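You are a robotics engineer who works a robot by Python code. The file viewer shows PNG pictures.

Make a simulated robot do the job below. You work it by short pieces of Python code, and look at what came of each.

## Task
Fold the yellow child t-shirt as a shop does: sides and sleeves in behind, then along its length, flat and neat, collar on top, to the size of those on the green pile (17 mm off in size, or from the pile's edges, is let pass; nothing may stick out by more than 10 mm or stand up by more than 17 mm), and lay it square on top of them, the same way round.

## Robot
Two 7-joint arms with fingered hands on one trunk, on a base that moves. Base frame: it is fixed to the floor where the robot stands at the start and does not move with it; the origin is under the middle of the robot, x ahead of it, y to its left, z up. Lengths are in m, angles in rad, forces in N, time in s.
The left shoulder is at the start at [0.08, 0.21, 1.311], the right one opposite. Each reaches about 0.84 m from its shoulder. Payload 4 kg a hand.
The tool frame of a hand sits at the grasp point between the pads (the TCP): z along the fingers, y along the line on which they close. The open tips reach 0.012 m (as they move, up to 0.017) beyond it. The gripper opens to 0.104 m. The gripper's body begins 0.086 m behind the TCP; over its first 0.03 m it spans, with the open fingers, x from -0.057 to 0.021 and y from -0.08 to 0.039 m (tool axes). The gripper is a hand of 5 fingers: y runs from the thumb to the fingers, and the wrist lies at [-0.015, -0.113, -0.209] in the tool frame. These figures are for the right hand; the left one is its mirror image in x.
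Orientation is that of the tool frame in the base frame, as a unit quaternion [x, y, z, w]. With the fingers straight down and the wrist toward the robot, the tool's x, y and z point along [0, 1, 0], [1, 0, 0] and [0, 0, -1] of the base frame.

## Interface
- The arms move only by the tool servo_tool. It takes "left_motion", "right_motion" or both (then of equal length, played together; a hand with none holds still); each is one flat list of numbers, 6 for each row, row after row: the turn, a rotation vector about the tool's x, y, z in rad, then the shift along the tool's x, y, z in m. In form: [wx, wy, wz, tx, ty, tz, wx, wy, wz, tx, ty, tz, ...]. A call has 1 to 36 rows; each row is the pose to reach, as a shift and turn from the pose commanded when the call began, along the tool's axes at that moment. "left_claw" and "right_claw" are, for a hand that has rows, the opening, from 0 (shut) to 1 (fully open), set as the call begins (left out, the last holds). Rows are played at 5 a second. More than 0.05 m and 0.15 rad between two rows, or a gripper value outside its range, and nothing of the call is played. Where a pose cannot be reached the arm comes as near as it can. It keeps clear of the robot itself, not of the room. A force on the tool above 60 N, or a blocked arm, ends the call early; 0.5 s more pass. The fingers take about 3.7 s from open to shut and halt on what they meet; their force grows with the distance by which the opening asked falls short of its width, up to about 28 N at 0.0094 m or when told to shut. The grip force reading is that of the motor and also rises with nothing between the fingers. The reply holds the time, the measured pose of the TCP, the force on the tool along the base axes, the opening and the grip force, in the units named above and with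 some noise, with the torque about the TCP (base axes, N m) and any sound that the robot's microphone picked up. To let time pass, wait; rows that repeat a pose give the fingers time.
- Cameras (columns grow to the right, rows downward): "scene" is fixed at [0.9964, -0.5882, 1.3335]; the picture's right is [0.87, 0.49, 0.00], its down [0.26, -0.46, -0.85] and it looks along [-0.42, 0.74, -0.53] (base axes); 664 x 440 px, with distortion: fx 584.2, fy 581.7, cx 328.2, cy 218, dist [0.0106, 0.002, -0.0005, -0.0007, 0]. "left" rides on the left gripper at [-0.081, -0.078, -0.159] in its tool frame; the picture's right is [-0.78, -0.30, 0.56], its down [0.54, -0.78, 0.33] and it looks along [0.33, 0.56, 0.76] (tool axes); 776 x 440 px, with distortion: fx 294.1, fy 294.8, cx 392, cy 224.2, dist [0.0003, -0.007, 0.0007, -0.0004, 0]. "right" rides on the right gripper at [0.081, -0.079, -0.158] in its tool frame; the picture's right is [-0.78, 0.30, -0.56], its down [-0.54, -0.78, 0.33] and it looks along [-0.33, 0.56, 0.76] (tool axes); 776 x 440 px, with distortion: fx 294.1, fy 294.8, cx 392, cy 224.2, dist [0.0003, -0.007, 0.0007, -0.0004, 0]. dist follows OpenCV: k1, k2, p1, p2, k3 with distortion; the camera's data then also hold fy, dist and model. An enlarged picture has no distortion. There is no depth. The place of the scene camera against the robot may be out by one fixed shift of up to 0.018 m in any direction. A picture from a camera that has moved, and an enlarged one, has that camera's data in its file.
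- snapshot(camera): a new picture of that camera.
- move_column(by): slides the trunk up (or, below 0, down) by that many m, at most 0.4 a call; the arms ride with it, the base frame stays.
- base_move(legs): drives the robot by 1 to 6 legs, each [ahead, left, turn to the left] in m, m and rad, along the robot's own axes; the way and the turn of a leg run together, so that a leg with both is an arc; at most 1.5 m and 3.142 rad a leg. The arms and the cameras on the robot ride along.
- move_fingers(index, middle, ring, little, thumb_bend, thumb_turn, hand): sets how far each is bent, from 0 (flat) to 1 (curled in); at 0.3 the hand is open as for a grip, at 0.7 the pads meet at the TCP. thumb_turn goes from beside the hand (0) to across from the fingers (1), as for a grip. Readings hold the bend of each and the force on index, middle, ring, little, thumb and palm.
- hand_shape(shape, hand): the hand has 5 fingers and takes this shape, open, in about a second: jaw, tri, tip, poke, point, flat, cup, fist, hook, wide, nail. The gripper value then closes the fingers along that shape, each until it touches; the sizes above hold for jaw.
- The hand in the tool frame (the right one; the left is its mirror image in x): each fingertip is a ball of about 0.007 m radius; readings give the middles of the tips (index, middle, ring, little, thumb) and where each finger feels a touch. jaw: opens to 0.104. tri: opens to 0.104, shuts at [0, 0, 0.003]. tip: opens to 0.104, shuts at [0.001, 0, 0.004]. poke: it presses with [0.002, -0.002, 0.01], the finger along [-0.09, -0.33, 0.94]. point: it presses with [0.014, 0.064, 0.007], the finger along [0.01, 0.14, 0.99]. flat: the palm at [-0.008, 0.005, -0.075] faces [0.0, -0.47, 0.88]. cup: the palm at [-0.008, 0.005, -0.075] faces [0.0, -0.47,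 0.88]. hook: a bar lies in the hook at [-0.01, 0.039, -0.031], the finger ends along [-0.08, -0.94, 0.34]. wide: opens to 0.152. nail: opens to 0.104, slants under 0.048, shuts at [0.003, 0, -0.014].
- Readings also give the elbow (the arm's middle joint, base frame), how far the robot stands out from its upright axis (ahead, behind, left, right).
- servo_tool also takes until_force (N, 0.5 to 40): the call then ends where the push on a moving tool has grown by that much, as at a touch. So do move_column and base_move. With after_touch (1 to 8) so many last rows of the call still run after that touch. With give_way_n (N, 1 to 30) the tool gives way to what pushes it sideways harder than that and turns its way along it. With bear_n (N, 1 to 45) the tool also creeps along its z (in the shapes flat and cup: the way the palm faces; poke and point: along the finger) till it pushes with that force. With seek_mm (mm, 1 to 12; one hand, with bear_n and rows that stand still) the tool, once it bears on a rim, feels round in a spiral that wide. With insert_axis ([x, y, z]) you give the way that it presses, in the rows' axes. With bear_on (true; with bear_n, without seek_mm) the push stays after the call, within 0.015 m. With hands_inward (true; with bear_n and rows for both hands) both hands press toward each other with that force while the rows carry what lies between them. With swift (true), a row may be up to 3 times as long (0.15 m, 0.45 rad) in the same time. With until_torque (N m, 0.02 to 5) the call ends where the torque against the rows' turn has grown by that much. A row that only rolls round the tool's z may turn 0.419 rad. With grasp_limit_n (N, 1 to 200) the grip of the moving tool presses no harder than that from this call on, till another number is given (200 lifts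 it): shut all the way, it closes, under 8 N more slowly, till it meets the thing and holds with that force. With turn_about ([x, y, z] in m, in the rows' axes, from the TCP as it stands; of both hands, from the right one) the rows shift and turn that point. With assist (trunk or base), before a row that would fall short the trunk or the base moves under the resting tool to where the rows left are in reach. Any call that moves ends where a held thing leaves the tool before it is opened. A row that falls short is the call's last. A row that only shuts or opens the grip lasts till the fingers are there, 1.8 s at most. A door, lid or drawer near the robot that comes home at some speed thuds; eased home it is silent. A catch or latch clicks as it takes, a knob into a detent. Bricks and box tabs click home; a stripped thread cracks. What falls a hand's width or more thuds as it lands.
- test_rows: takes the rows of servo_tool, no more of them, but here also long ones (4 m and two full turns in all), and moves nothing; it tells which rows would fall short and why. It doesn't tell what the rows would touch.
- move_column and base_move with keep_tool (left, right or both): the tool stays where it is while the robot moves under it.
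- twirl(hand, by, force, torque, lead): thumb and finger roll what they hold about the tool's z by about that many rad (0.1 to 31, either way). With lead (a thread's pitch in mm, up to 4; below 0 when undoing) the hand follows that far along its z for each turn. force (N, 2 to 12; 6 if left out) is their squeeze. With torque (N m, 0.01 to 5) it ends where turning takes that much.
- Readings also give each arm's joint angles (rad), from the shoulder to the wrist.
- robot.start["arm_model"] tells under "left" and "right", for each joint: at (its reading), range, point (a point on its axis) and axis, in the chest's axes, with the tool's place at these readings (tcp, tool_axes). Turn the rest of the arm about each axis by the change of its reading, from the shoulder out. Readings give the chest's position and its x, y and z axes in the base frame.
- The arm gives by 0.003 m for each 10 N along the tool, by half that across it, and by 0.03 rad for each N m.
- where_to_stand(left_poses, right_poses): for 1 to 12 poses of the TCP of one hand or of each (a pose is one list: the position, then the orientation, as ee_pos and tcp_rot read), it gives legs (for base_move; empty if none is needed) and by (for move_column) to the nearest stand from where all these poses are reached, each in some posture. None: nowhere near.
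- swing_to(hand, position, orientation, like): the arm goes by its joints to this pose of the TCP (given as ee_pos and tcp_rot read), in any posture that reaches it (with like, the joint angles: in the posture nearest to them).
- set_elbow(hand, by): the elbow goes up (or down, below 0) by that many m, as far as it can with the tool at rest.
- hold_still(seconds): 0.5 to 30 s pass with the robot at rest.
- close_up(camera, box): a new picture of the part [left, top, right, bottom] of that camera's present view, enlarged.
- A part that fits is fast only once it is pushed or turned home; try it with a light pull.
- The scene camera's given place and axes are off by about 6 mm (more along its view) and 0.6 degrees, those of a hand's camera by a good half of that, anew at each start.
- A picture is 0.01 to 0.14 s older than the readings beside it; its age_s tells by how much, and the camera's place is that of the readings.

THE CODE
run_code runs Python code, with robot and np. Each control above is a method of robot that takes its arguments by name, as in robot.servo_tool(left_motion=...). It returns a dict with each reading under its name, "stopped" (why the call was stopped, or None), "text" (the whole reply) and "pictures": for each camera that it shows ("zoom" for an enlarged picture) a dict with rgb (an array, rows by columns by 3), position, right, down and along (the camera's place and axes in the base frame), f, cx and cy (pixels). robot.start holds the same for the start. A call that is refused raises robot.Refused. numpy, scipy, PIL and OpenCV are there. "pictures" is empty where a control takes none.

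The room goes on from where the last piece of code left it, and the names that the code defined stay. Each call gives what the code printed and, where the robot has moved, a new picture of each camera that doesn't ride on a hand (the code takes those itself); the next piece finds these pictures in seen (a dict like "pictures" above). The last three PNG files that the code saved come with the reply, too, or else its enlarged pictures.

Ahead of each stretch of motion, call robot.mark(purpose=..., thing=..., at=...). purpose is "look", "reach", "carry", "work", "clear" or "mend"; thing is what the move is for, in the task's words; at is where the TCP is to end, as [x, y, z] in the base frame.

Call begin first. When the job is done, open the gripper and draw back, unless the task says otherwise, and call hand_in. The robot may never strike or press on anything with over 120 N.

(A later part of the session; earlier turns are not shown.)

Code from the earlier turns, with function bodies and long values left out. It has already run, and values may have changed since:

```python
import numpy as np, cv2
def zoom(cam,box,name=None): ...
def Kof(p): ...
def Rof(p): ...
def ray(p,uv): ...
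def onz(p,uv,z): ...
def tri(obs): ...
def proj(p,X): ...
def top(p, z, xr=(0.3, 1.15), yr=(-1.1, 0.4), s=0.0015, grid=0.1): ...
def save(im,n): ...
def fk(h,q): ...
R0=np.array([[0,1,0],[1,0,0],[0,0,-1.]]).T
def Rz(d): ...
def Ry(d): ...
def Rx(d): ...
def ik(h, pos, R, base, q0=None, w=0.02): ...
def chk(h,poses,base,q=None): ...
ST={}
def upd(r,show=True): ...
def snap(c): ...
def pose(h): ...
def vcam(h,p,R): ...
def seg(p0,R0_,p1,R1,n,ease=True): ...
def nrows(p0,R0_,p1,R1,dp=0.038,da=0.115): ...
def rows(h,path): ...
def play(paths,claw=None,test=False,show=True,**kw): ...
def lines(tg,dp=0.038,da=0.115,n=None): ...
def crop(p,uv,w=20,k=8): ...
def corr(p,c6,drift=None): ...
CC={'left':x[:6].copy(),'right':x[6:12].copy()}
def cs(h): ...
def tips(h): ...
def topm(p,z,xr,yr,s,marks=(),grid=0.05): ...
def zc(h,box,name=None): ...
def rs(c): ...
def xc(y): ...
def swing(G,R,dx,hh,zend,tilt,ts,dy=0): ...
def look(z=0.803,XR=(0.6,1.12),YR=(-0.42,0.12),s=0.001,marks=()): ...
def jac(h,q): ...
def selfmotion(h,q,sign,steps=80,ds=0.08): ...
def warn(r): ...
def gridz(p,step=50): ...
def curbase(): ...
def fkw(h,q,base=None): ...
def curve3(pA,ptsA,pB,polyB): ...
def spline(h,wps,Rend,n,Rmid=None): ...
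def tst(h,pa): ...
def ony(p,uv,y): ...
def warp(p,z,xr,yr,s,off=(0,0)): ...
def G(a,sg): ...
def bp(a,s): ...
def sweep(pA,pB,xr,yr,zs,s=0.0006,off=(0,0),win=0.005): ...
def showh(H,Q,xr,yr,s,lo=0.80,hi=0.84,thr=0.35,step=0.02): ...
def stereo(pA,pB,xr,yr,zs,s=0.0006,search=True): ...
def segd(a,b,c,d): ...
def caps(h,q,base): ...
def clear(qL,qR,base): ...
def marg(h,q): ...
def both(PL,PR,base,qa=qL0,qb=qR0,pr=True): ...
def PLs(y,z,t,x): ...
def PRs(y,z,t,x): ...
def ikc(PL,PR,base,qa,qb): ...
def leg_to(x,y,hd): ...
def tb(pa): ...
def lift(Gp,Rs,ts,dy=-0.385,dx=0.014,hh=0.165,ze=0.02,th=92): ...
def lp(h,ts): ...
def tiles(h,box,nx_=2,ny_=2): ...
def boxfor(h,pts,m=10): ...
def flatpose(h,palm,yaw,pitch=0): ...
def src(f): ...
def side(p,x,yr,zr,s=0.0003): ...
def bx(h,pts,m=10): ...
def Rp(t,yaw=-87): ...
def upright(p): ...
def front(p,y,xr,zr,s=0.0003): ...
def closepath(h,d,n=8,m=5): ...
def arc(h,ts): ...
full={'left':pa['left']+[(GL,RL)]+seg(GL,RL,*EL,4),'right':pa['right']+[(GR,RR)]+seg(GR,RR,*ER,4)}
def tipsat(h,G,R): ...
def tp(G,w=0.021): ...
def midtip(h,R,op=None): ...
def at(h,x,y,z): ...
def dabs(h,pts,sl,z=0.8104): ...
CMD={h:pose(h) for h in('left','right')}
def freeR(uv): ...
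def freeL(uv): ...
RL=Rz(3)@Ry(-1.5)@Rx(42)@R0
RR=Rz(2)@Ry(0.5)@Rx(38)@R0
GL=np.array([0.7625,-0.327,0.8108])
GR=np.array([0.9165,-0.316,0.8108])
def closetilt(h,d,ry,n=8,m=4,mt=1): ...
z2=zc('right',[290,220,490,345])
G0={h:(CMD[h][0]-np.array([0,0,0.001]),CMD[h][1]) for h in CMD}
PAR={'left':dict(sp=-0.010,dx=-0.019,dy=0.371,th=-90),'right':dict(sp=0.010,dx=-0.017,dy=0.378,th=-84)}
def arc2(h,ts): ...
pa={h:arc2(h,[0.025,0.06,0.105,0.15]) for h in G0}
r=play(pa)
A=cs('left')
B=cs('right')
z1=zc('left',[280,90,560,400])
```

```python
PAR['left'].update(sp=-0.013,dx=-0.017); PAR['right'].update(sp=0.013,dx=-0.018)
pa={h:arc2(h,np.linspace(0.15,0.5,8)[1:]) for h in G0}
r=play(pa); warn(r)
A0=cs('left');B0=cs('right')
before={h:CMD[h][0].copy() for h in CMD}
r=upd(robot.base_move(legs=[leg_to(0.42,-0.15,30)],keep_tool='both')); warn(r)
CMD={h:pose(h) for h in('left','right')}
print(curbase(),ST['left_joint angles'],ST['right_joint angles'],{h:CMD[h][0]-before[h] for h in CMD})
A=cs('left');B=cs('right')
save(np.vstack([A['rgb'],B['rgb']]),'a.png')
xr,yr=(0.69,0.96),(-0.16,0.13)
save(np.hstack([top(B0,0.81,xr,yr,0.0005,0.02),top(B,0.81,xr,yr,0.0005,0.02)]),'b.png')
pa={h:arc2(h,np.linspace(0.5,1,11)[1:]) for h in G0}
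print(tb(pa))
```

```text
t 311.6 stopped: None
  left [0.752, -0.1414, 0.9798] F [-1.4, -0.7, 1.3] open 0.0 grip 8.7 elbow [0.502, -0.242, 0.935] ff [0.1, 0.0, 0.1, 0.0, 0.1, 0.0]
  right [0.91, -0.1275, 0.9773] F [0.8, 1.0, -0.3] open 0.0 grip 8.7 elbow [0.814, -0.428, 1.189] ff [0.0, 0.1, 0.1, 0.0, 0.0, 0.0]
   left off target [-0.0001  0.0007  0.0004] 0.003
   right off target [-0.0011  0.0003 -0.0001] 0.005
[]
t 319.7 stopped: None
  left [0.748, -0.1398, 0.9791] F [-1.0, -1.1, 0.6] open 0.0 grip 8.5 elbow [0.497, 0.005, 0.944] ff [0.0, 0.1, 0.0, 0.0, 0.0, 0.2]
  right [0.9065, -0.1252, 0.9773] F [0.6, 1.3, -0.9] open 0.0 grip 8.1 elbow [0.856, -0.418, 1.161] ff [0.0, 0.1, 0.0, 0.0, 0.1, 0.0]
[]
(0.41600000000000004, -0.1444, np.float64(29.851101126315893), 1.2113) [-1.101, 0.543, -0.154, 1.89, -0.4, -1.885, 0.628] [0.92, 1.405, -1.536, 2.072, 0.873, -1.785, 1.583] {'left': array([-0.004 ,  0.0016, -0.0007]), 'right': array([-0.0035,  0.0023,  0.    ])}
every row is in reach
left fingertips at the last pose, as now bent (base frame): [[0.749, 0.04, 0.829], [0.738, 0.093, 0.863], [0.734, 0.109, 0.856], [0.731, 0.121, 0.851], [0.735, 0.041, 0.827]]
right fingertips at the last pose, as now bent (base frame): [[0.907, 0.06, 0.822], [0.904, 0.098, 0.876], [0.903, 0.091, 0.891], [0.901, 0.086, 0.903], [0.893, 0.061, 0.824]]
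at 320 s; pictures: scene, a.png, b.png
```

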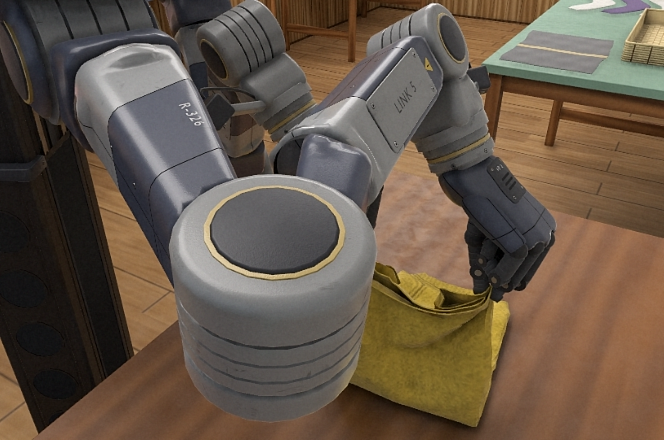

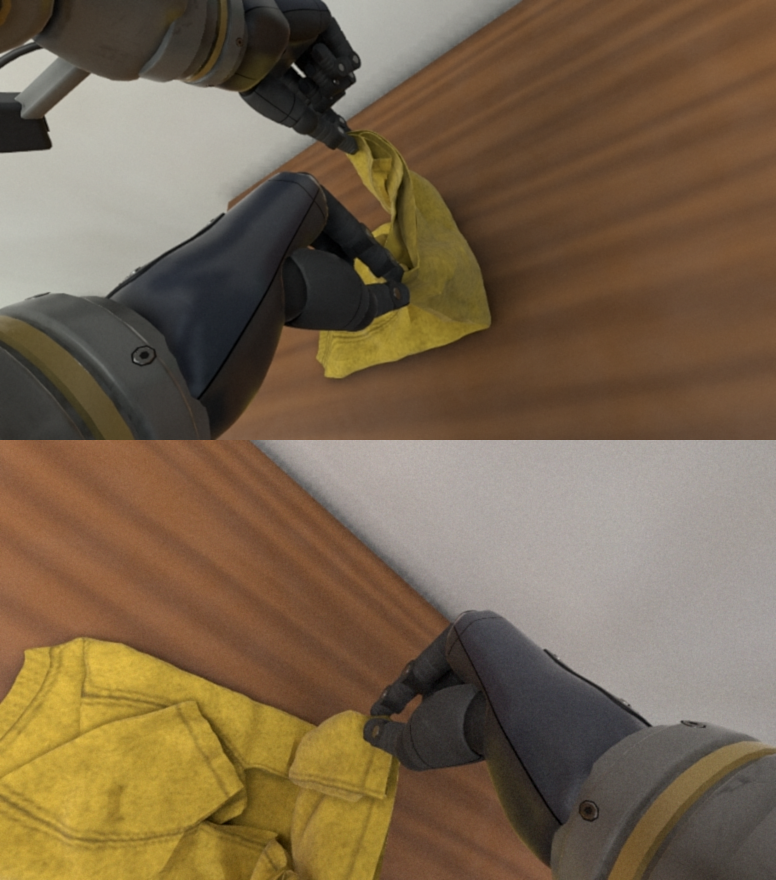

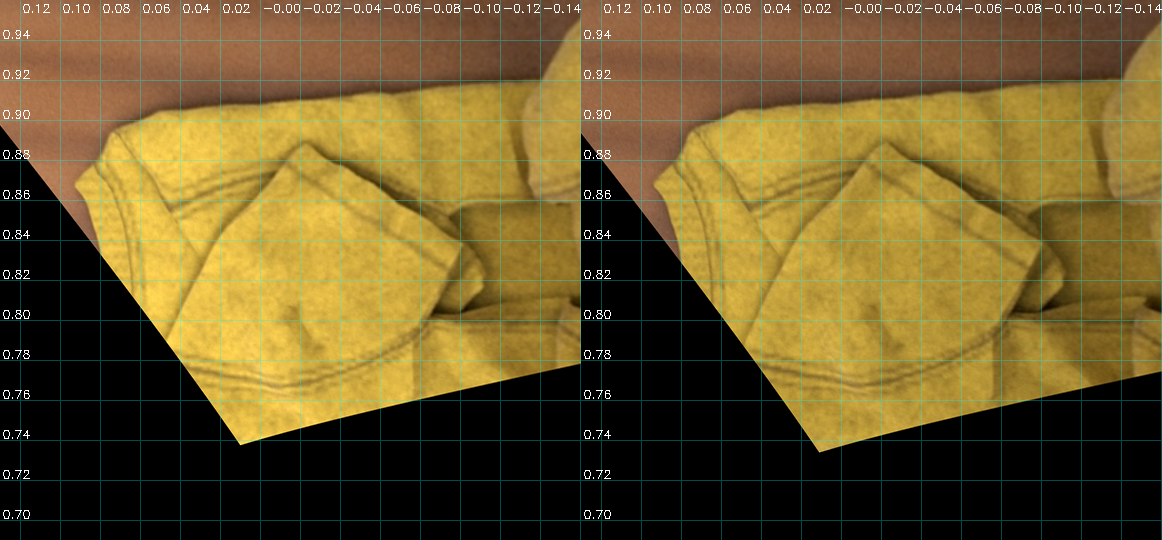

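```python
END={'left':np.array([0.7405,0.042,0.829]),'right':np.array([0.898,0.049,0.829])}
def arc3(h,ts):
    base=arc2(h,ts); e1=END[h]-arc2(h,[1])[0][0]; e0=CMD0[h]-arc2(h,[0.5])[0][0]
    return [(p+e1*(2*t-1)+e0*(2-2*t),R) for (p,R),t in zip(base,ts)]
CMD0={h:CMD[h][0].copy() for h in CMD}
pa={h:arc3(h,np.linspace(0.5,0.94,10)[1:]) for h in G0}
r=play(pa); warn(r)
A=cs('left');B=cs('right');S=cs('scene')
save(np.vstack([A['rgb'],B['rgb']]),'a.png')
xr,yr=(0.69,0.96),(-0.18,0.13)
save(np.hstack([top(A,0.815,xr,yr,0.0005,0.02),top(S,0.815,xr,yr,0.0005,0.02)]),'b.png'); zoom('scene',[290,220,580,440],'c.png')
```

```text
t 322.2 stopped: None
  left [0.7411, 0.0276, 0.8536] F [-3.0, -3.6, 0.0] open 0.0 grip 8.2 elbow [0.344, 0.071, 0.913] ff [0.0, 0.0, 0.1, 0.1, 0.0, 0.1]
  right [0.8981, 0.0354, 0.8534] F [0.9, 1.4, 0.2] open 0.0 grip 8.5 elbow [0.823, -0.104, 1.152] ff [0.0, 0.0, 0.0, 0.0, 0.1, 0.0]
   left off target [ 0.      0.0008 -0.0001] 0.008
   right off target [-0.0006  0.0005 -0.0001] 0.004
[]
at 323 s; pictures: scene, a.png, b.png, c.png
```

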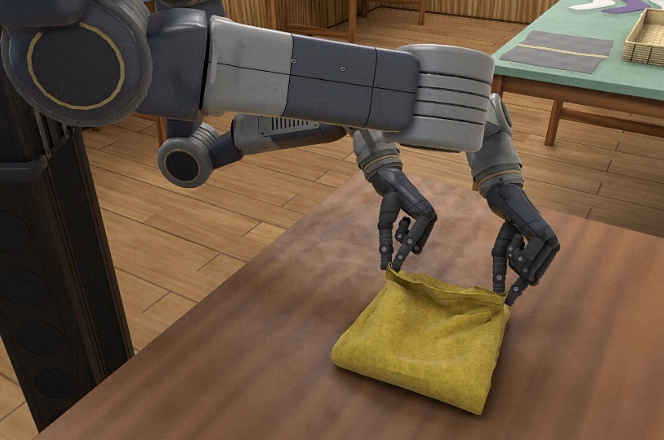

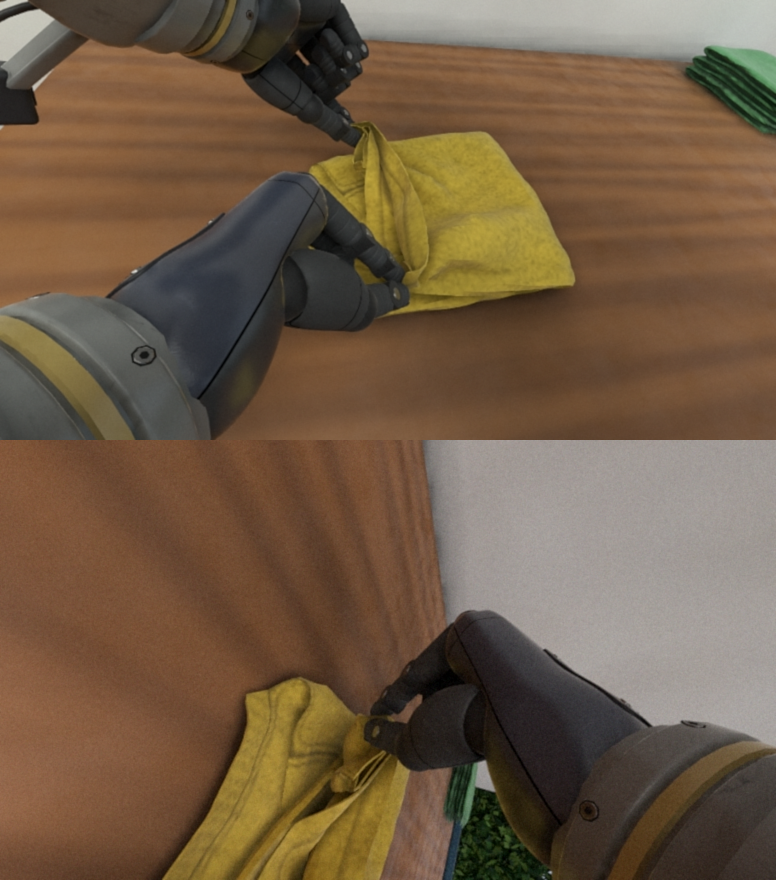

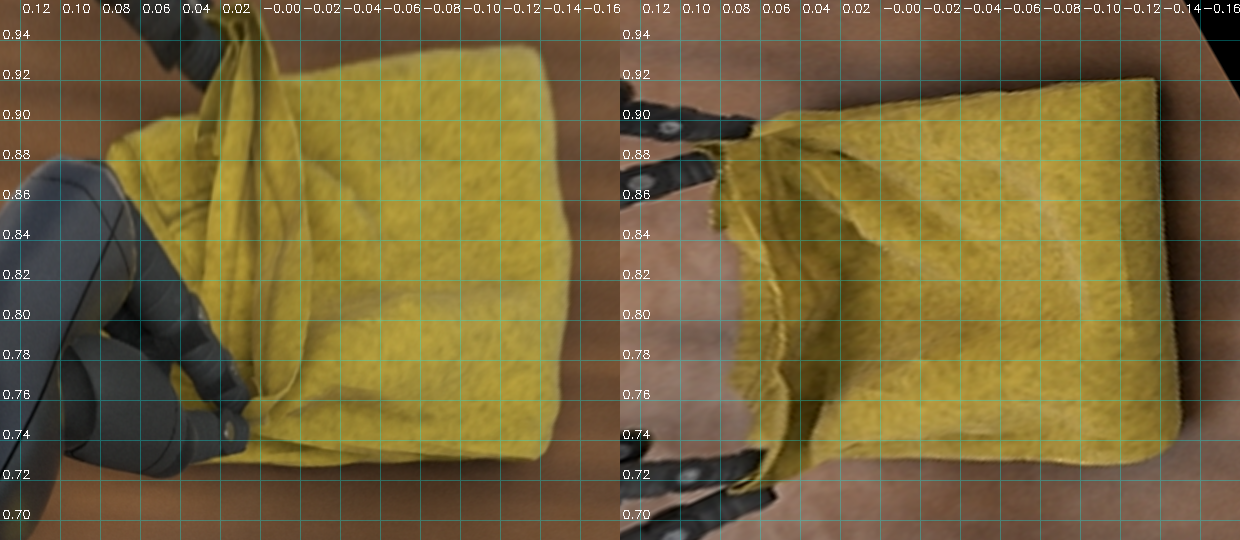

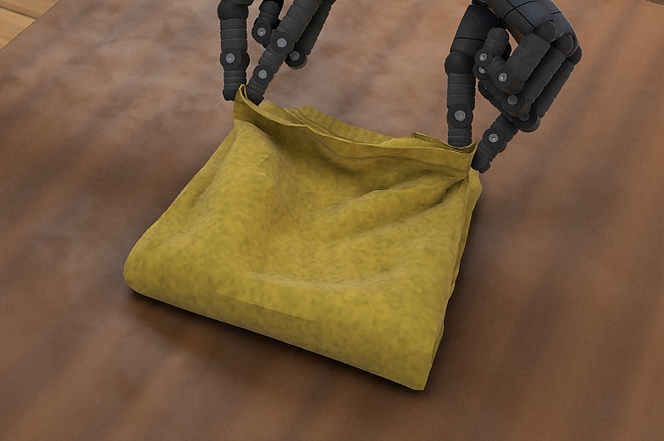

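```python
Z=corr(zoom('scene',[290,220,580,440]),CC['scene']); im=Z['rgb'].copy()
for h in('left','right'):
    for u in proj(Z,tips(h)): cv2.circle(im,(int(u[0]),int(u[1])),3,(255,0,0),-1)
save(im,'a.png')
zl=zc('left',[440,110,640,320],'b.png')
save(side(zc('left',[380,200,620,336]),0.731,(-0.17,0.06),(0.78,0.87)),'c.png')
```

```text
at 323 s; pictures: a.png, b.png, c.png
```

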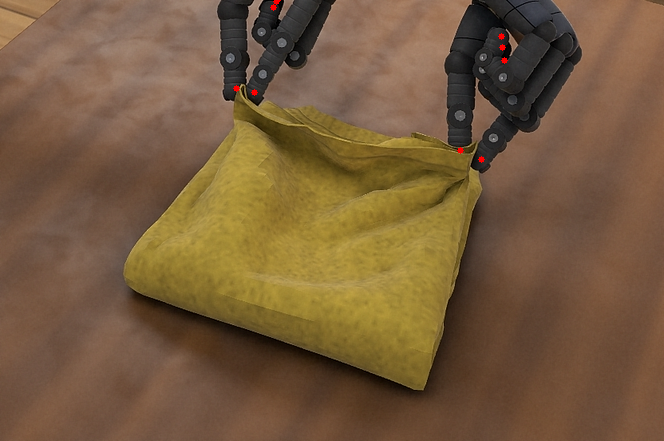

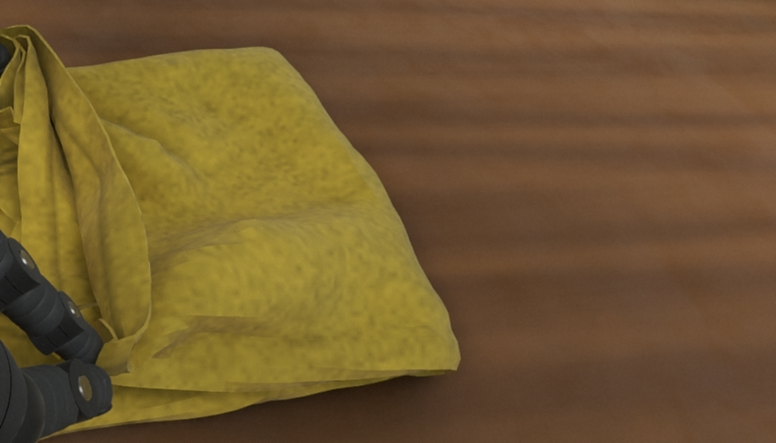

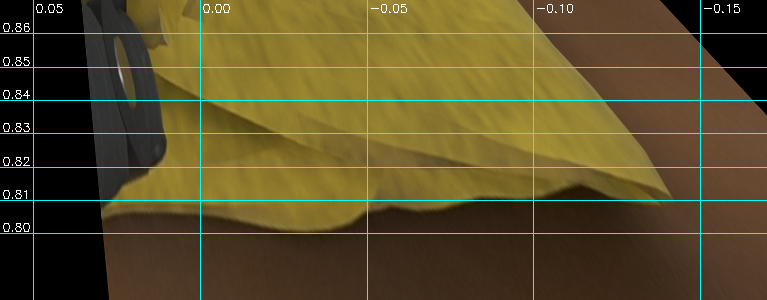

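```python
END={'left':np.array([0.739,0.048,0.8295]),'right':np.array([0.899,0.053,0.8295])}
Re={'left':Rx(-6)@arc2('left',[1])[0][1],'right':Rx(-3)@arc2('right',[1])[0][1]}
pa={h:spline(h,[END[h]+[0,-0.005,0.012],END[h]],Re[h],3) for h in END}
print(tb(pa))
r=play(pa); warn(r); print(tips('left'))
A=cs('left');B=cs('right')
save(np.vstack([A['rgb'],B['rgb']]),'a.png'); zoom('scene',[290,220,580,440],'c.png')
```

```text
every row is in reach
left fingertips at the last pose, as now bent (base frame): [[0.744, 0.044, 0.829], [0.733, 0.1, 0.858], [0.729, 0.115, 0.849], [0.726, 0.126, 0.843], [0.73, 0.044, 0.827]]
right fingertips at the last pose, as now bent (base frame): [[0.904, 0.051, 0.824], [0.901, 0.091, 0.875], [0.9, 0.085, 0.891], [0.898, 0.081, 0.904], [0.891, 0.052, 0.826]]
t 323.6 stopped: None
  left [0.7386, 0.0481, 0.8301] F [-3.4, -3.2, 0.0] open 0.0 grip 8.2 elbow [0.353, 0.067, 0.913] ff [0.0, 0.0, 0.0, 0.1, 0.0, 0.0]
  right [0.8995, 0.0535, 0.8291] F [0.6, 1.1, 0.3] open 0.0 grip 8.6 elbow [0.763, -0.058, 1.119] ff [0.0, 0.0, 0.0, 0.1, 0.0, 0.0]
   left off target [-0.0004  0.0001  0.0006] 0.003
   right off target [ 0.0005  0.0005 -0.0004] 0.003
[]
[[0.7429 0.0447 0.828 ]
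 [0.7333 0.1009 0.8578]
 [0.7291 0.1158 0.8492]
 [0.7255 0.1268 0.8425]
 [0.7296 0.0439 0.8271]]
at 326 s; pictures: scene, a.png, c.png
```

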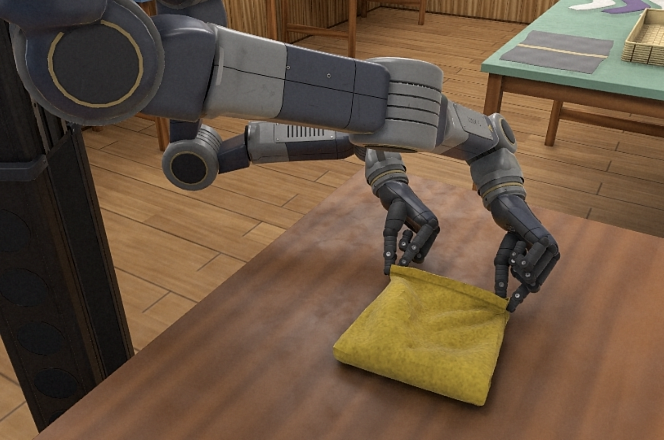

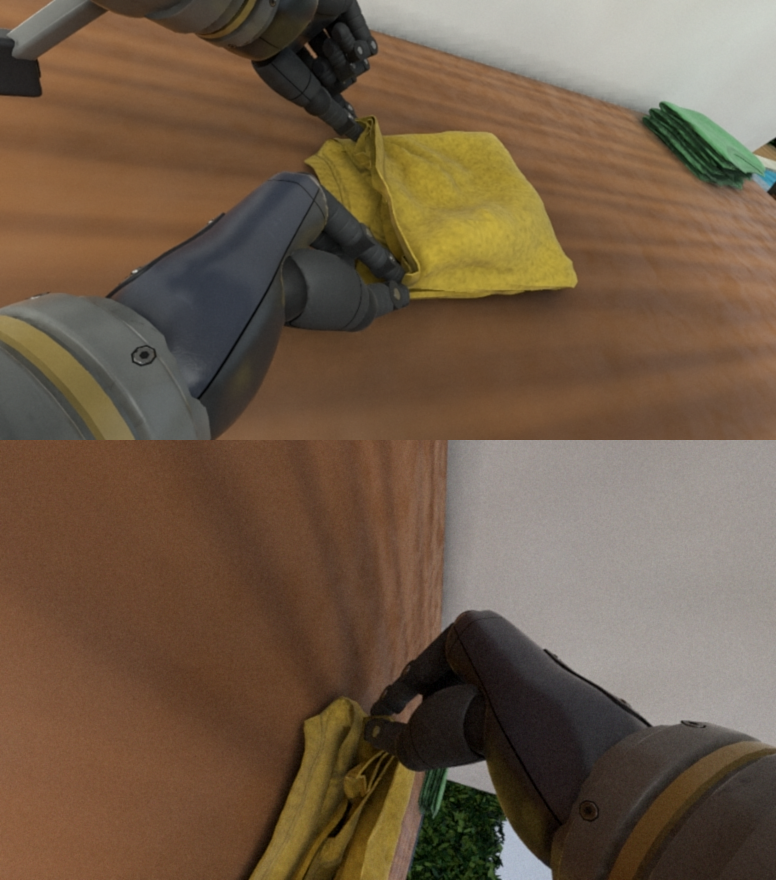

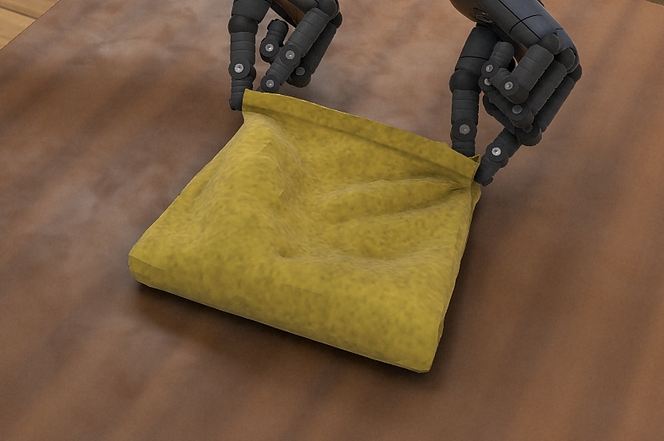

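```python
pa={}
for h,sx in(('left',-1),('right',1)):
    p,R=CMD[h]
    pa[h]=[(p+[0,0,0.0],R),(p+[0,0.001,0.001],R),(p+[0,0.003,0.002],R)]+spline(h,[p+[0,0.018,0.006],p+[0,0.038,0.03],p+[0,0.042,0.06]],Rx(14)@R,5)
print(tb(pa))
robot.mark(purpose='clear',thing='yellow t-shirt hem',at=[float(x) for x in pa['left'][-1][0]])
r=play(pa,claw={'left':0.25,'right':0.25}); warn(r)
A=cs('left');B=cs('right');S=cs('scene')
save(np.vstack([A['rgb'],B['rgb']]),'a.png'); Z=corr(zoom('scene',[290,220,580,440],'c.png'),CC['scene'])
xr,yr=(0.69,0.96),(-0.18,0.13)
save(np.hstack([top(A,0.82,xr,yr,0.0005,0.02),top(B,0.82,xr,yr,0.0005,0.02),top(Z,0.82,xr,yr,0.0005,0.02)]),'b.png')
```

```text
every row is in reach
left fingertips at the last pose, as now bent (base frame): [[0.744, 0.086, 0.888], [0.734, 0.134, 0.93], [0.729, 0.15, 0.925], [0.726, 0.162, 0.921], [0.73, 0.087, 0.887]]
right fingertips at the last pose, as now bent (base frame): [[0.904, 0.094, 0.884], [0.901, 0.121, 0.943], [0.9, 0.111, 0.958], [0.898, 0.104, 0.969], [0.891, 0.095, 0.886]]
t 333.4 stopped: None
  left [0.7383, 0.0904, 0.8902] F [-2.8, -3.6, -2.3] open 0.0273 grip 0.1 elbow [0.394, 0.07, 0.91] ff [0.0, 0.0, 0.0, 0.1, 0.1, 0.0]
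  right [0.9002, 0.095, 0.8903] F [0.2, 0.6, -2.1] open 0.0285 grip 0.0 elbow [0.805, -0.077, 1.175] ff [0.1, 0.0, 0.0, 0.0, 0.0, 0.1]
   left off target [-0.0003  0.0003  0.0001] 0.009
   right off target [ 0.0007 -0.0005  0.0012] 0.007
[]
at 333 s; pictures: scene, a.png, c.png, b.png
```

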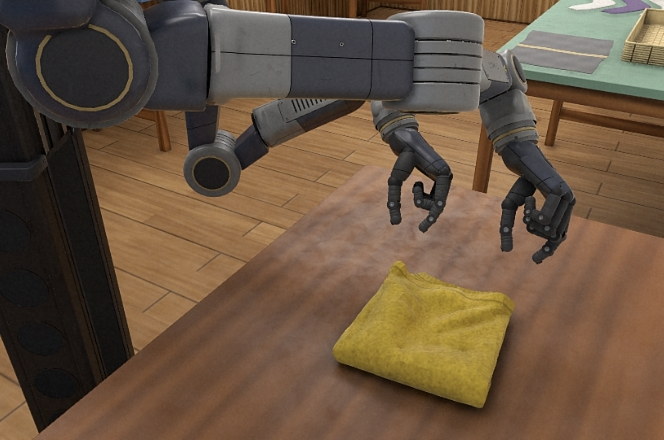

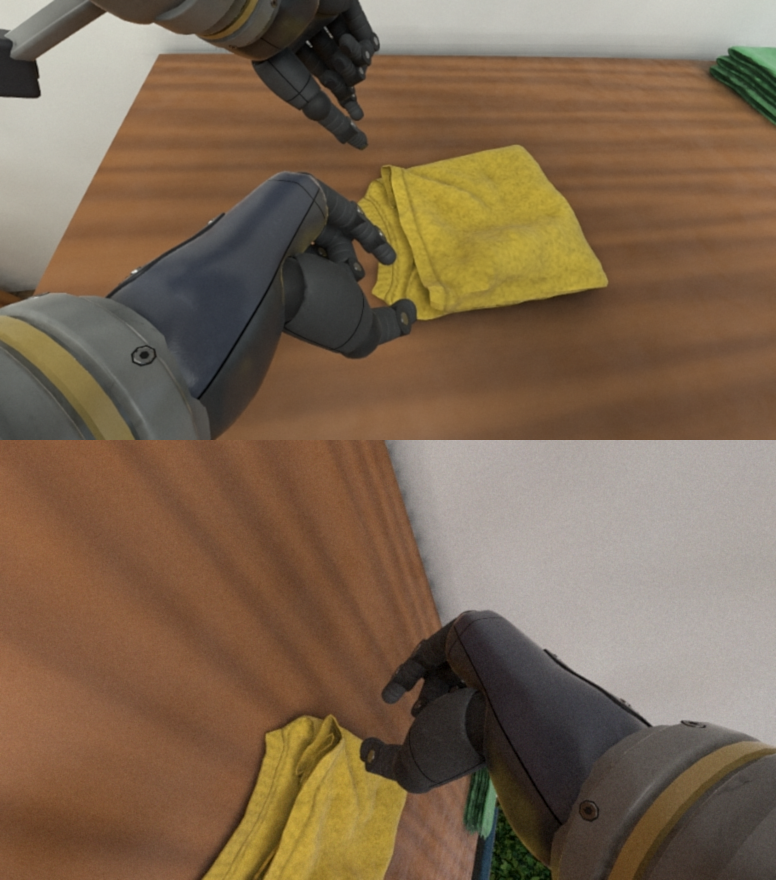

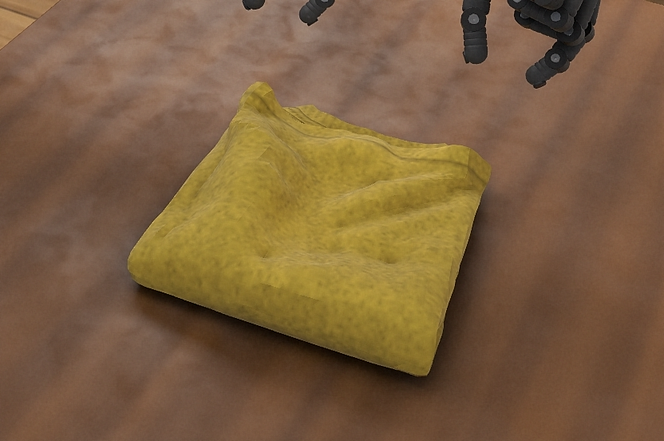

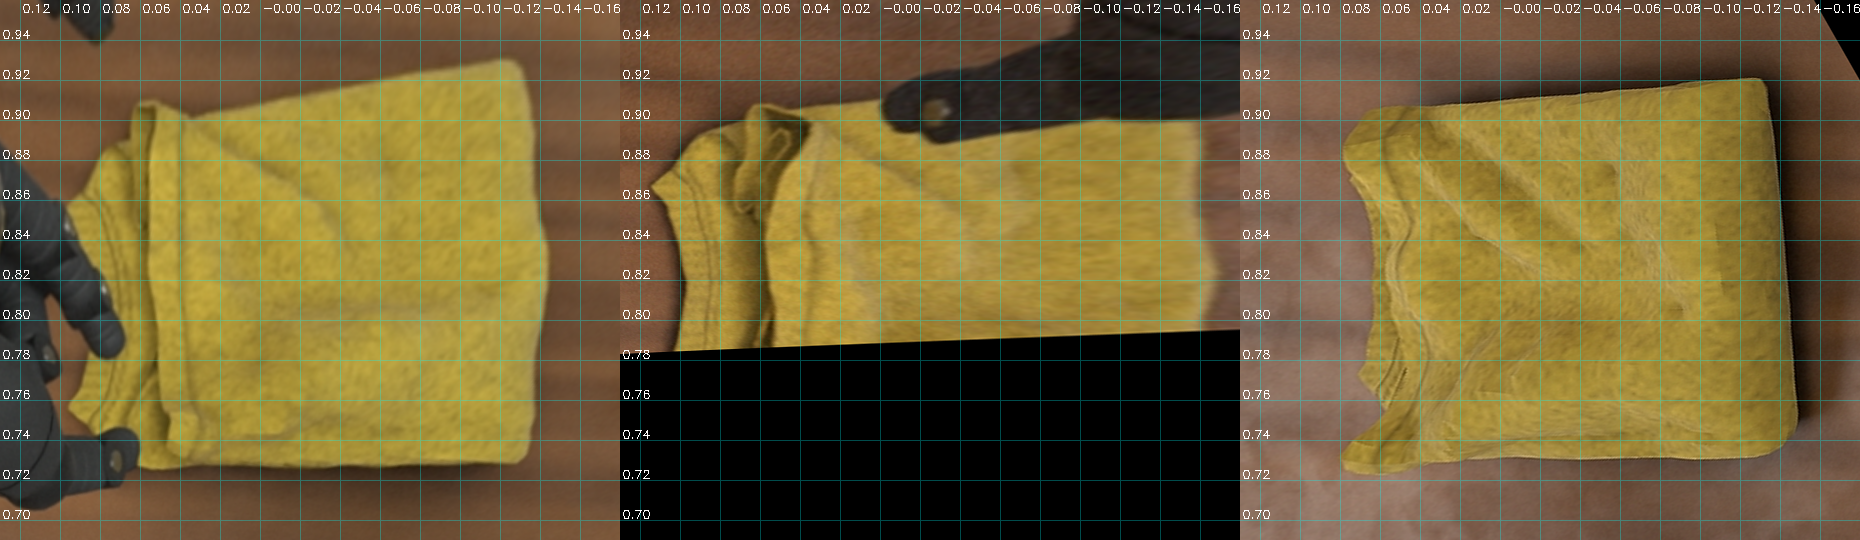

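```python
zl=zc('left',[350,130,630,330],'a.png'); zr=zc('right',[190,250,430,440]); save(upright(zr),'b.png')
print(zl['position'],zr['position'])
save(side(zc('left',[380,220,630,350]),0.730,(-0.17,0.08),(0.78,0.87)),'c.png')
```

```text
[0.6625 0.1167 1.0687] [0.8348 0.2557 0.9818]
at 333 s; pictures: a.png, b.png, c.png
```

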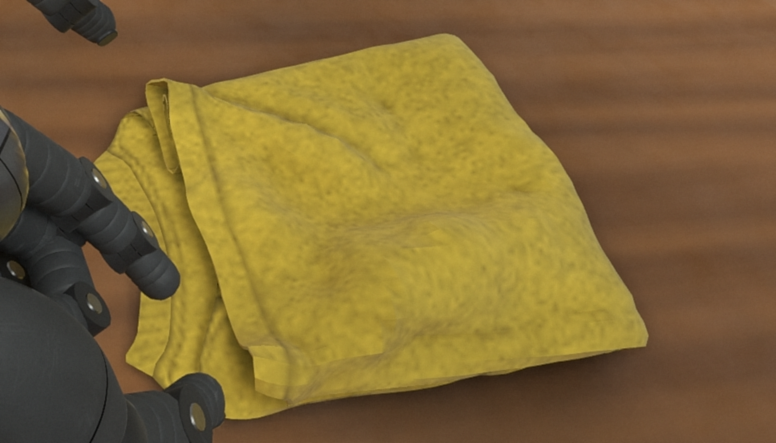

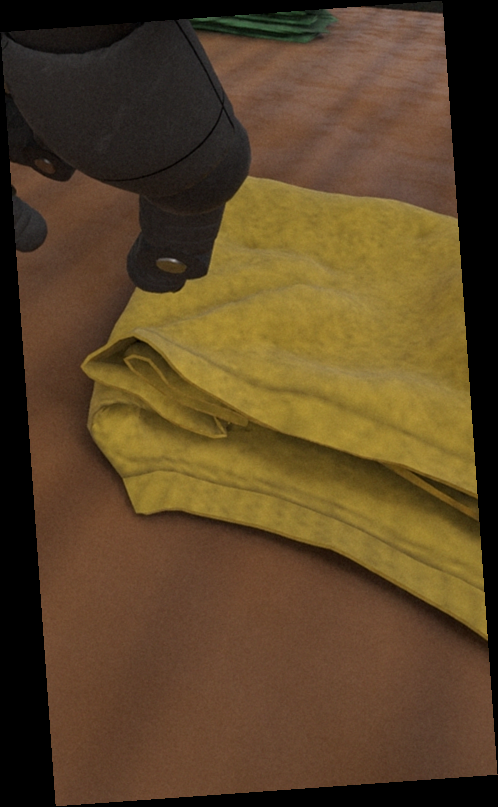

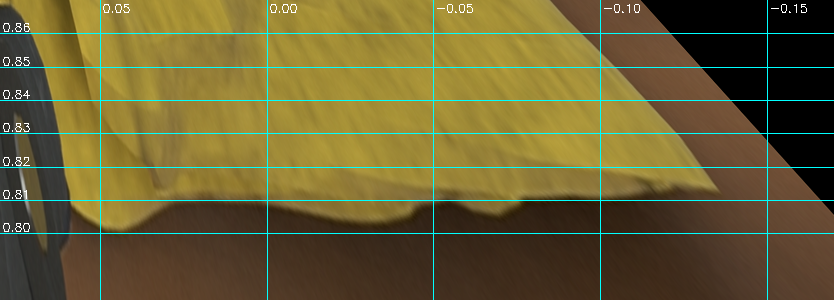

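```python
CMD={h:pose(h) for h in('left','right')}
RNL=Rz(4)@Ry(0.5)@Rx(-24)@R0; RNR=Rz(4)@Ry(1.5)@Rx(22)@R0
RP={'left':RNL,'right':RNR}
MT={h:(np.array(ST[h+'_fingertips'])[[0,4]]@RP[h].T).mean(0) for h in RP}; print(MT)
ny=lambda x:-0.125+(x-0.75)*0.07
def ndabs(h,xs,z=0.8118):
    out=[]
    for i,x in enumerate(xs):
        if i>0: out.append(at(h,x,ny(x),0.845))
        out+=[at(h,x,ny(x),0.828),at(h,x,ny(x),z+0.002),at(h,x,ny(x),z),at(h,x,ny(x),z),at(h,x,ny(x),0.835)]
    return out
XL=[0.759,0.781]; XR=[0.872,0.894]
qa,qb=np.array(ST['left_joint angles']),np.array(ST['right_joint angles'])
for a,b in zip(XL,XR):
    qa,qb,e,m,c=ikc(at('left',a,ny(a),0.812),at('right',b,ny(b),0.812),curbase(),qa,qb); print(e,m,clear(qa,qb,curbase()),np.round(qa,2),np.round(qb,2))
ap={'left':spline('left',[[0.745,-0.02,0.895],at('left',XL[0],ny(XL[0]),0.855)[0]],RNL,9),'right':spline('right',[[0.895,-0.04,0.90],at('right',XR[0],ny(XR[0]),0.855)[0]],RNR,9)}
pa={'left':ap['left']+ndabs('left',XL),'right':ap['right']+ndabs('right',XR)}
print(tb(pa))
```

```text
{'left': array([-0.0006, -0.0012, -0.0031]), 'right': array([-0.0011,  0.0013, -0.0033])}
0.00010278563096496453 0.3012882404263264 ((np.float64(0.033), 'fing', 'thumb'), (np.float64(0.014), 'Lfing')) [-0.53  0.06 -0.41  1.76  0.03 -1.07  0.64] [ 1.42  1.09 -2.26  2.03  0.09 -0.91  1.85]
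8.797306974404567e-05 0.3779867860647288 ((np.float64(0.033), 'fing', 'thumb'), (np.float64(0.014), 'Lfing')) [-0.41  0.14 -0.53  1.69  0.07 -1.06  0.65] [ 1.41  1.07 -2.19  1.98  0.17 -0.88  1.75]
every row is in reach
left fingertips at the last pose, as now bent (base frame): [[0.803, -0.123, 0.835], [0.777, -0.096, 0.878], [0.773, -0.078, 0.878], [0.771, -0.065, 0.88], [0.762, -0.125, 0.835]]
right fingertips at the last pose, as now bent (base frame): [[0.914, -0.113, 0.834], [0.893, -0.142, 0.878], [0.891, -0.16, 0.88], [0.891, -0.174, 0.882], [0.872, -0.117, 0.836]]
at 333 s; pictures: scene
```

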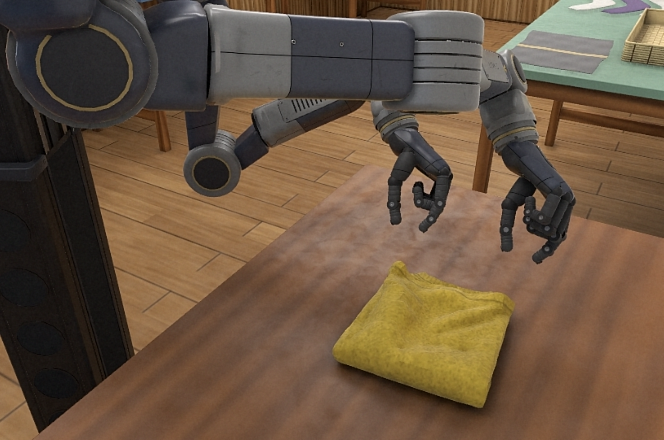

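```python
robot.mark(purpose='reach',thing='yellow t-shirt length fold',at=[float(x) for x in ap['left'][-1][0]])
r=play(ap); warn(r)
A=cs('left');B=cs('right')
save(np.vstack([A['rgb'],B['rgb']]),'a.png')
xr,yr=(0.69,0.96),(-0.18,0.13)
mk=[(x,ny(x)) for x in (0.738,0.76,0.78,0.802,0.851,0.873,0.893,0.915)]
save(np.hstack([topm(A,0.82,xr,yr,0.0005,mk,0.02),topm(B,0.82,xr,yr,0.0005,mk,0.02)]),'b.png'); print(A['position'],B['position'])
```

```text
t 335.7 stopped: None
  left [0.7611, -0.1237, 0.8574] F [-2.0, -1.2, 1.0] open 0.0273 grip 0.1 elbow [0.391, 0.073, 0.91] ff [0.0, 0.0, 0.1, 0.0, 0.0, 0.0]
  right [0.8713, -0.1174, 0.8574] F [0.1, 0.6, -0.5] open 0.0285 grip 0.0 elbow [0.805, -0.492, 1.168] ff [0.0, 0.1, 0.0, 0.0, 0.1, 0.1]
   left off target [ 0.0015 -0.0006 -0.0007] 0.008
   right off target [-0.0018  0.0003 -0.0009] 0.009
[]
[ 0.6821 -0.1437  1.0353] [ 0.7965 -0.1113  1.0402]
at 336 s; pictures: scene, a.png, b.png
```

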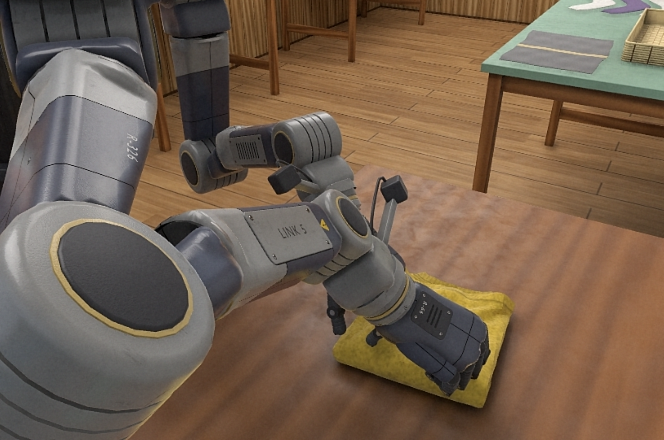

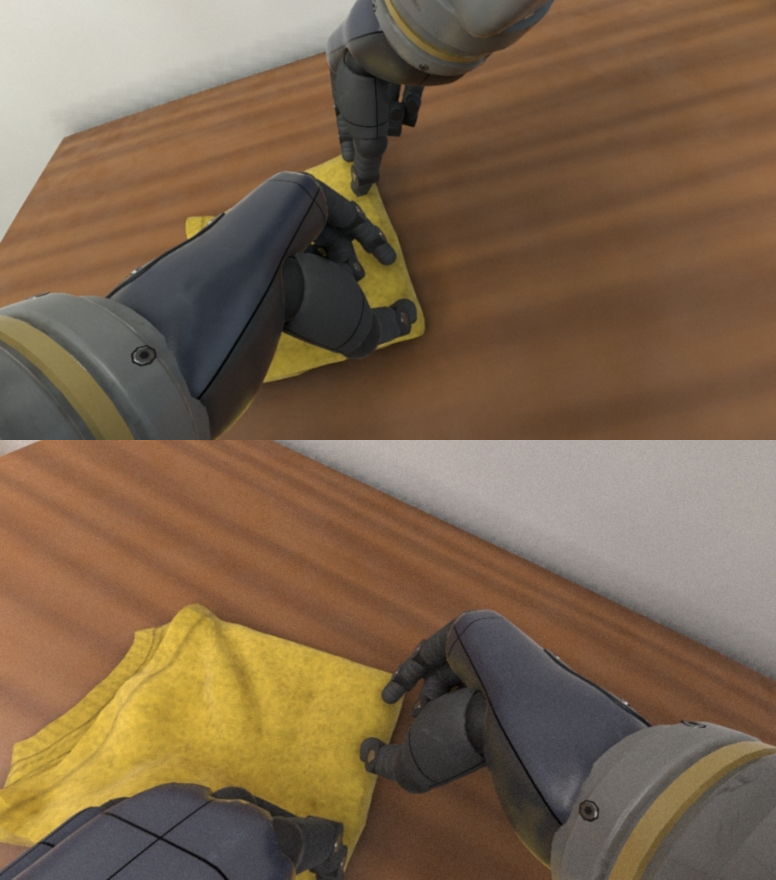

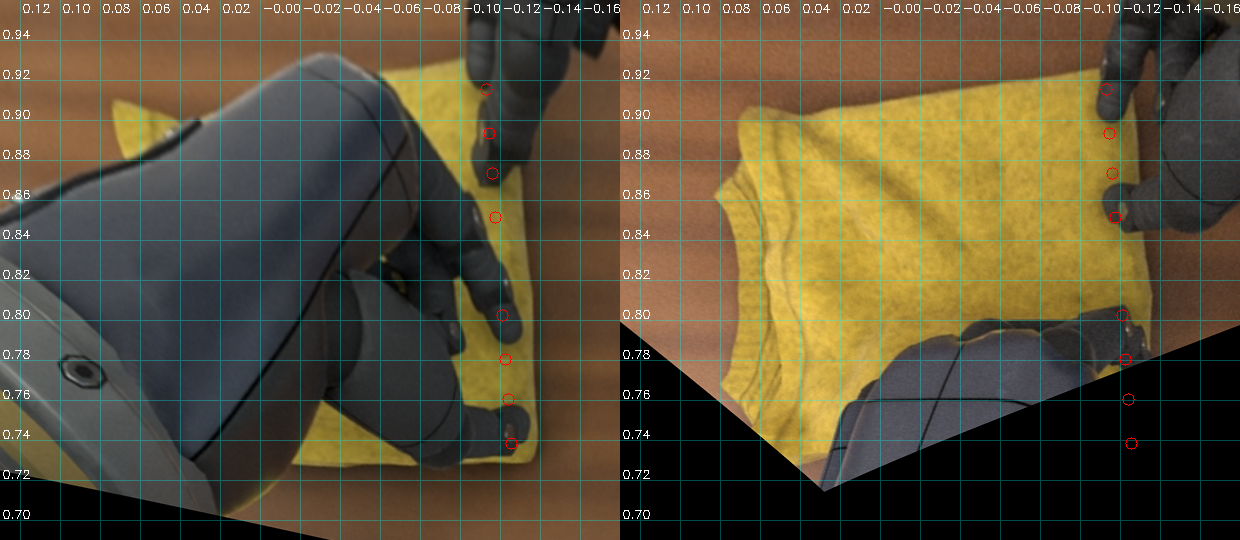

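```python
XL=[0.762,0.784]; XR=[0.869,0.890]
pa={'left':ndabs('left',XL)+[at('left',0.78,-0.11,0.865)],'right':ndabs('right',XR)+[at('right',0.892,-0.105,0.865)]}
print(tb(pa))
robot.mark(purpose='work',thing='yellow t-shirt length fold: press flat',at=[float(x) for x in pa['left'][-3][0]])
r=play(pa); warn(r)
A=cs('left');B=cs('right')
save(np.vstack([A['rgb'],B['rgb']]),'a.png'); Z=corr(zoom('scene',[290,220,580,440],'c.png'),CC['scene'])
xr,yr=(0.69,0.96),(-0.18,0.13)
save(np.hstack([topm(A,0.815,xr,yr,0.0005,[],0.02),topm(B,0.815,xr,yr,0.0005,[],0.02)]),'b.png'); print(A['position'],B['position'])
```

```text
every row is in reach
left fingertips at the last pose, as now bent (base frame): [[0.801, -0.11, 0.865], [0.775, -0.082, 0.909], [0.771, -0.064, 0.909], [0.769, -0.051, 0.911], [0.76, -0.112, 0.866]]
right fingertips at the last pose, as now bent (base frame): [[0.913, -0.104, 0.865], [0.892, -0.133, 0.909], [0.891, -0.151, 0.911], [0.891, -0.164, 0.913], [0.872, -0.107, 0.866]]
t 338.6 stopped: None
  left [0.7806, -0.1092, 0.8681] F [-1.7, -3.8, -0.5] open 0.0242 grip 0.1 elbow [0.411, 0.067, 0.912] ff [0.1, 0.0, 0.0, 0.1, 0.0, 0.0]
  right [0.8934, -0.1065, 0.869] F [0.7, -0.5, -1.3] open 0.0246 grip 0.1 elbow [0.817, -0.481, 1.18] ff [0.0, 0.0, 0.1, 0.1, 0.0, 0.1]
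   left off target [ 0.     -0.0004 -0.    ] 0.004
   right off target [ 0.0003 -0.0002  0.0007] 0.005
[]
[ 0.7028 -0.1289  1.0466] [ 0.8166 -0.0996  1.0508]
at 339 s; pictures: scene, a.png, c.png, b.png
```

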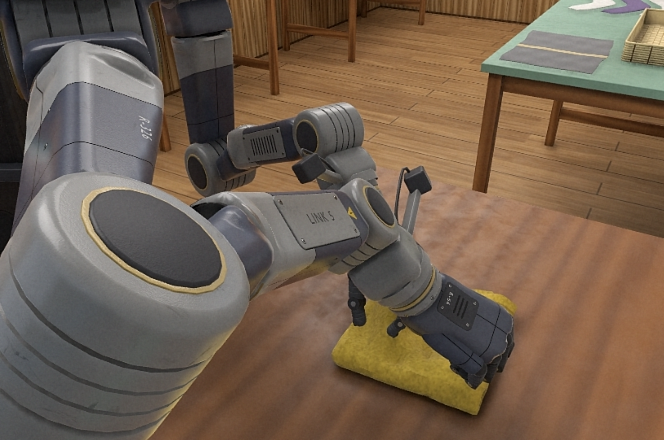

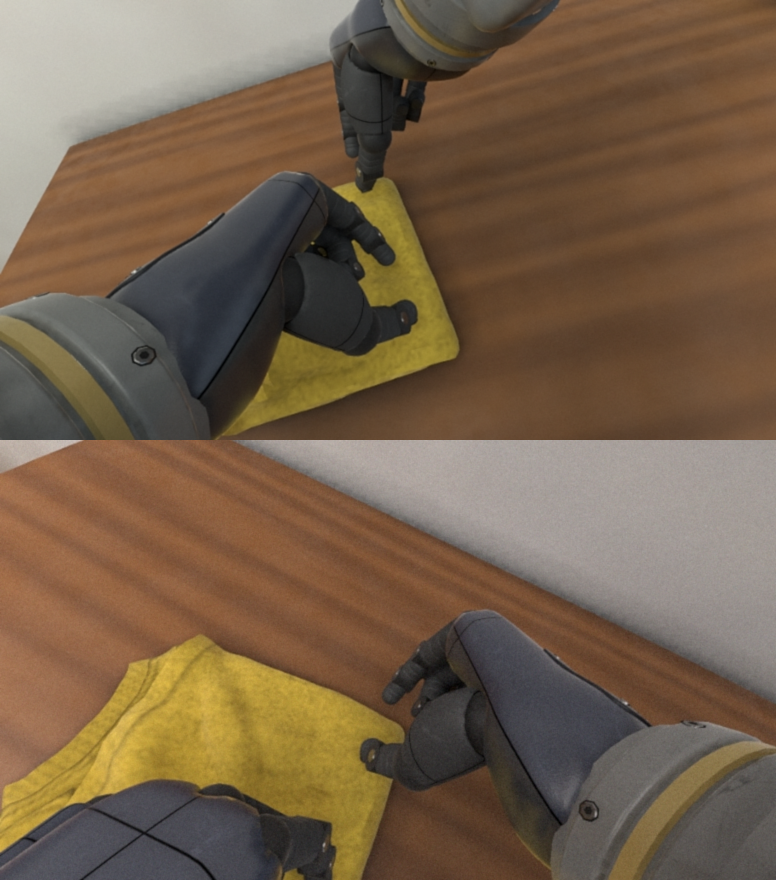

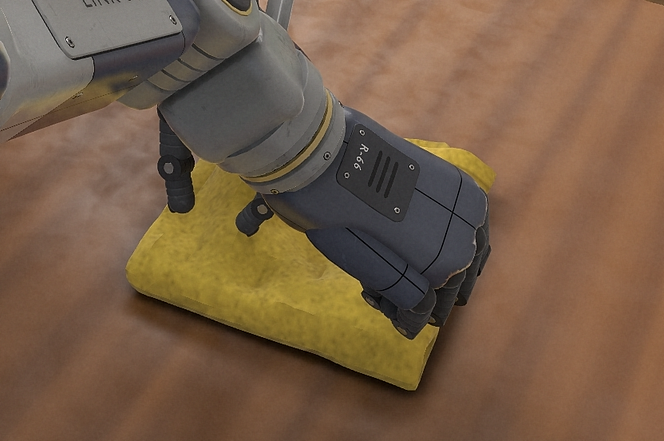

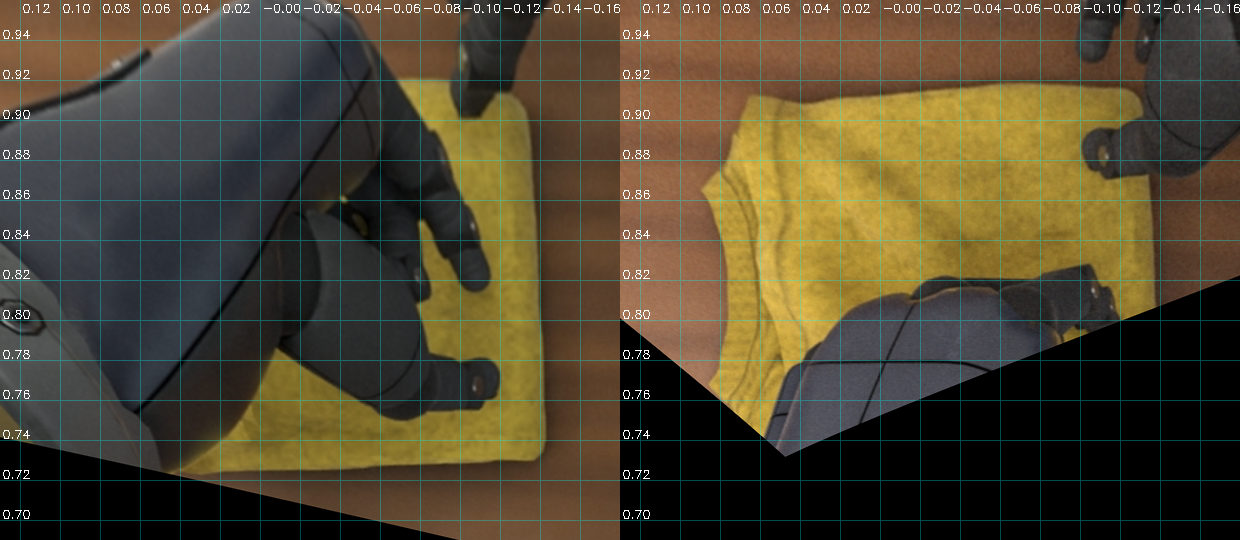

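```python
RL=Rz(3)@Ry(-1.5)@Rx(-36)@R0; RR=Rz(4)@Ry(1.0)@Rx(-38)@R0
P1={'left':(np.array([0.795,0.06,0.935]),RL),'right':(np.array([0.955,0.0,0.92]),Rz(10)@Rx(-12)@R0)}
P2={'left':(np.array([0.735,0.08,0.905]),RL),'right':(np.array([0.91,0.07,0.885]),RR)}
qa,qb=np.array(ST['left_joint angles']),np.array(ST['right_joint angles'])
for P in(P1,P2):
    qa,qb,e,m,c=ikc(P['left'],P['right'],curbase(),qa,qb); print(e,m,clear(qa,qb,curbase()),np.round(qa,2),np.round(qb,2))
pk=np.array([[0.725,-0.145,0.82],[0.92,-0.135,0.82],[0.91,0.09,0.82],[0.725,0.09,0.82]])
for P in(P1,P2): print(np.round(proj(vcam('left',*P['left']),pk)).tolist())
pa=lines(P1,n=7); full={h:pa[h]+seg(*P1[h],*P2[h],5) for h in pa}; print(tb(full))
```

```text
2.7661029764612136e-05 0.45420479660197 ((np.float64(0.039), 'palm', 'cam'), (np.float64(0.111), 'Lupper')) [ 0.81  0.64 -1.3   1.84  1.02 -1.12  0.44] [ 0.44  1.45 -1.75  1.57  0.79 -1.55  1.5 ]
5.4174794917506826e-05 0.2260083508009214 ((np.float64(0.024), 'palm', 'wrist'), (np.float64(0.056), 'Lupper')) [ 0.94  0.15 -1.02  1.95  0.85 -1.46  0.01] [-0.22  1.41 -1.92  0.85  1.01 -1.78  1.36]
Traceback (most recent call last):
  File "code178", line 8, in <module>
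    for P in(P1,P2): print(np.round(proj(vcam('left',*P['left']),pk)).tolist())
                                         ~~~~^^^^^^^^^^^^^^^^^^^
  File "code9", line 9, in vcam
    c=dict(P1[h]); c['position']=np.array(p)+R@CAM[h][0]; M=R@CAM[h][1]
ValueError: dictionary update sequence element #0 has length 3; 2 is required
at 339 s; pictures: none, as the robot has not moved
```

```python
W1,W2=P1,P2
P1={'left':cs('left'),'right':cs('right')}
for P in(W1,W2): print(np.round(proj(vcam('left',*P['left']),pk)).tolist())
pa=lines(W1,n=7); full={h:pa[h]+seg(*W1[h],*W2[h],5) for h in pa}; print(tb(full))
```

```text
[[625.0, 351.0], [514.0, 200.0], [345.0, 242.0], [380.0, 426.0]]
[[619.0, 275.0], [513.0, 151.0], [351.0, 185.0], [386.0, 336.0]]
every row is in reach
left fingertips at the last pose, as now bent (base frame): [[0.755, 0.079, 0.903], [0.728, 0.115, 0.939], [0.724, 0.132, 0.935], [0.722, 0.145, 0.934], [0.714, 0.077, 0.902]]
right fingertips at the last pose, as now bent (base frame): [[0.93, 0.069, 0.881], [0.905, 0.092, 0.927], [0.903, 0.084, 0.943], [0.902, 0.079, 0.956], [0.889, 0.067, 0.883]]
at 339 s; pictures: scene
```

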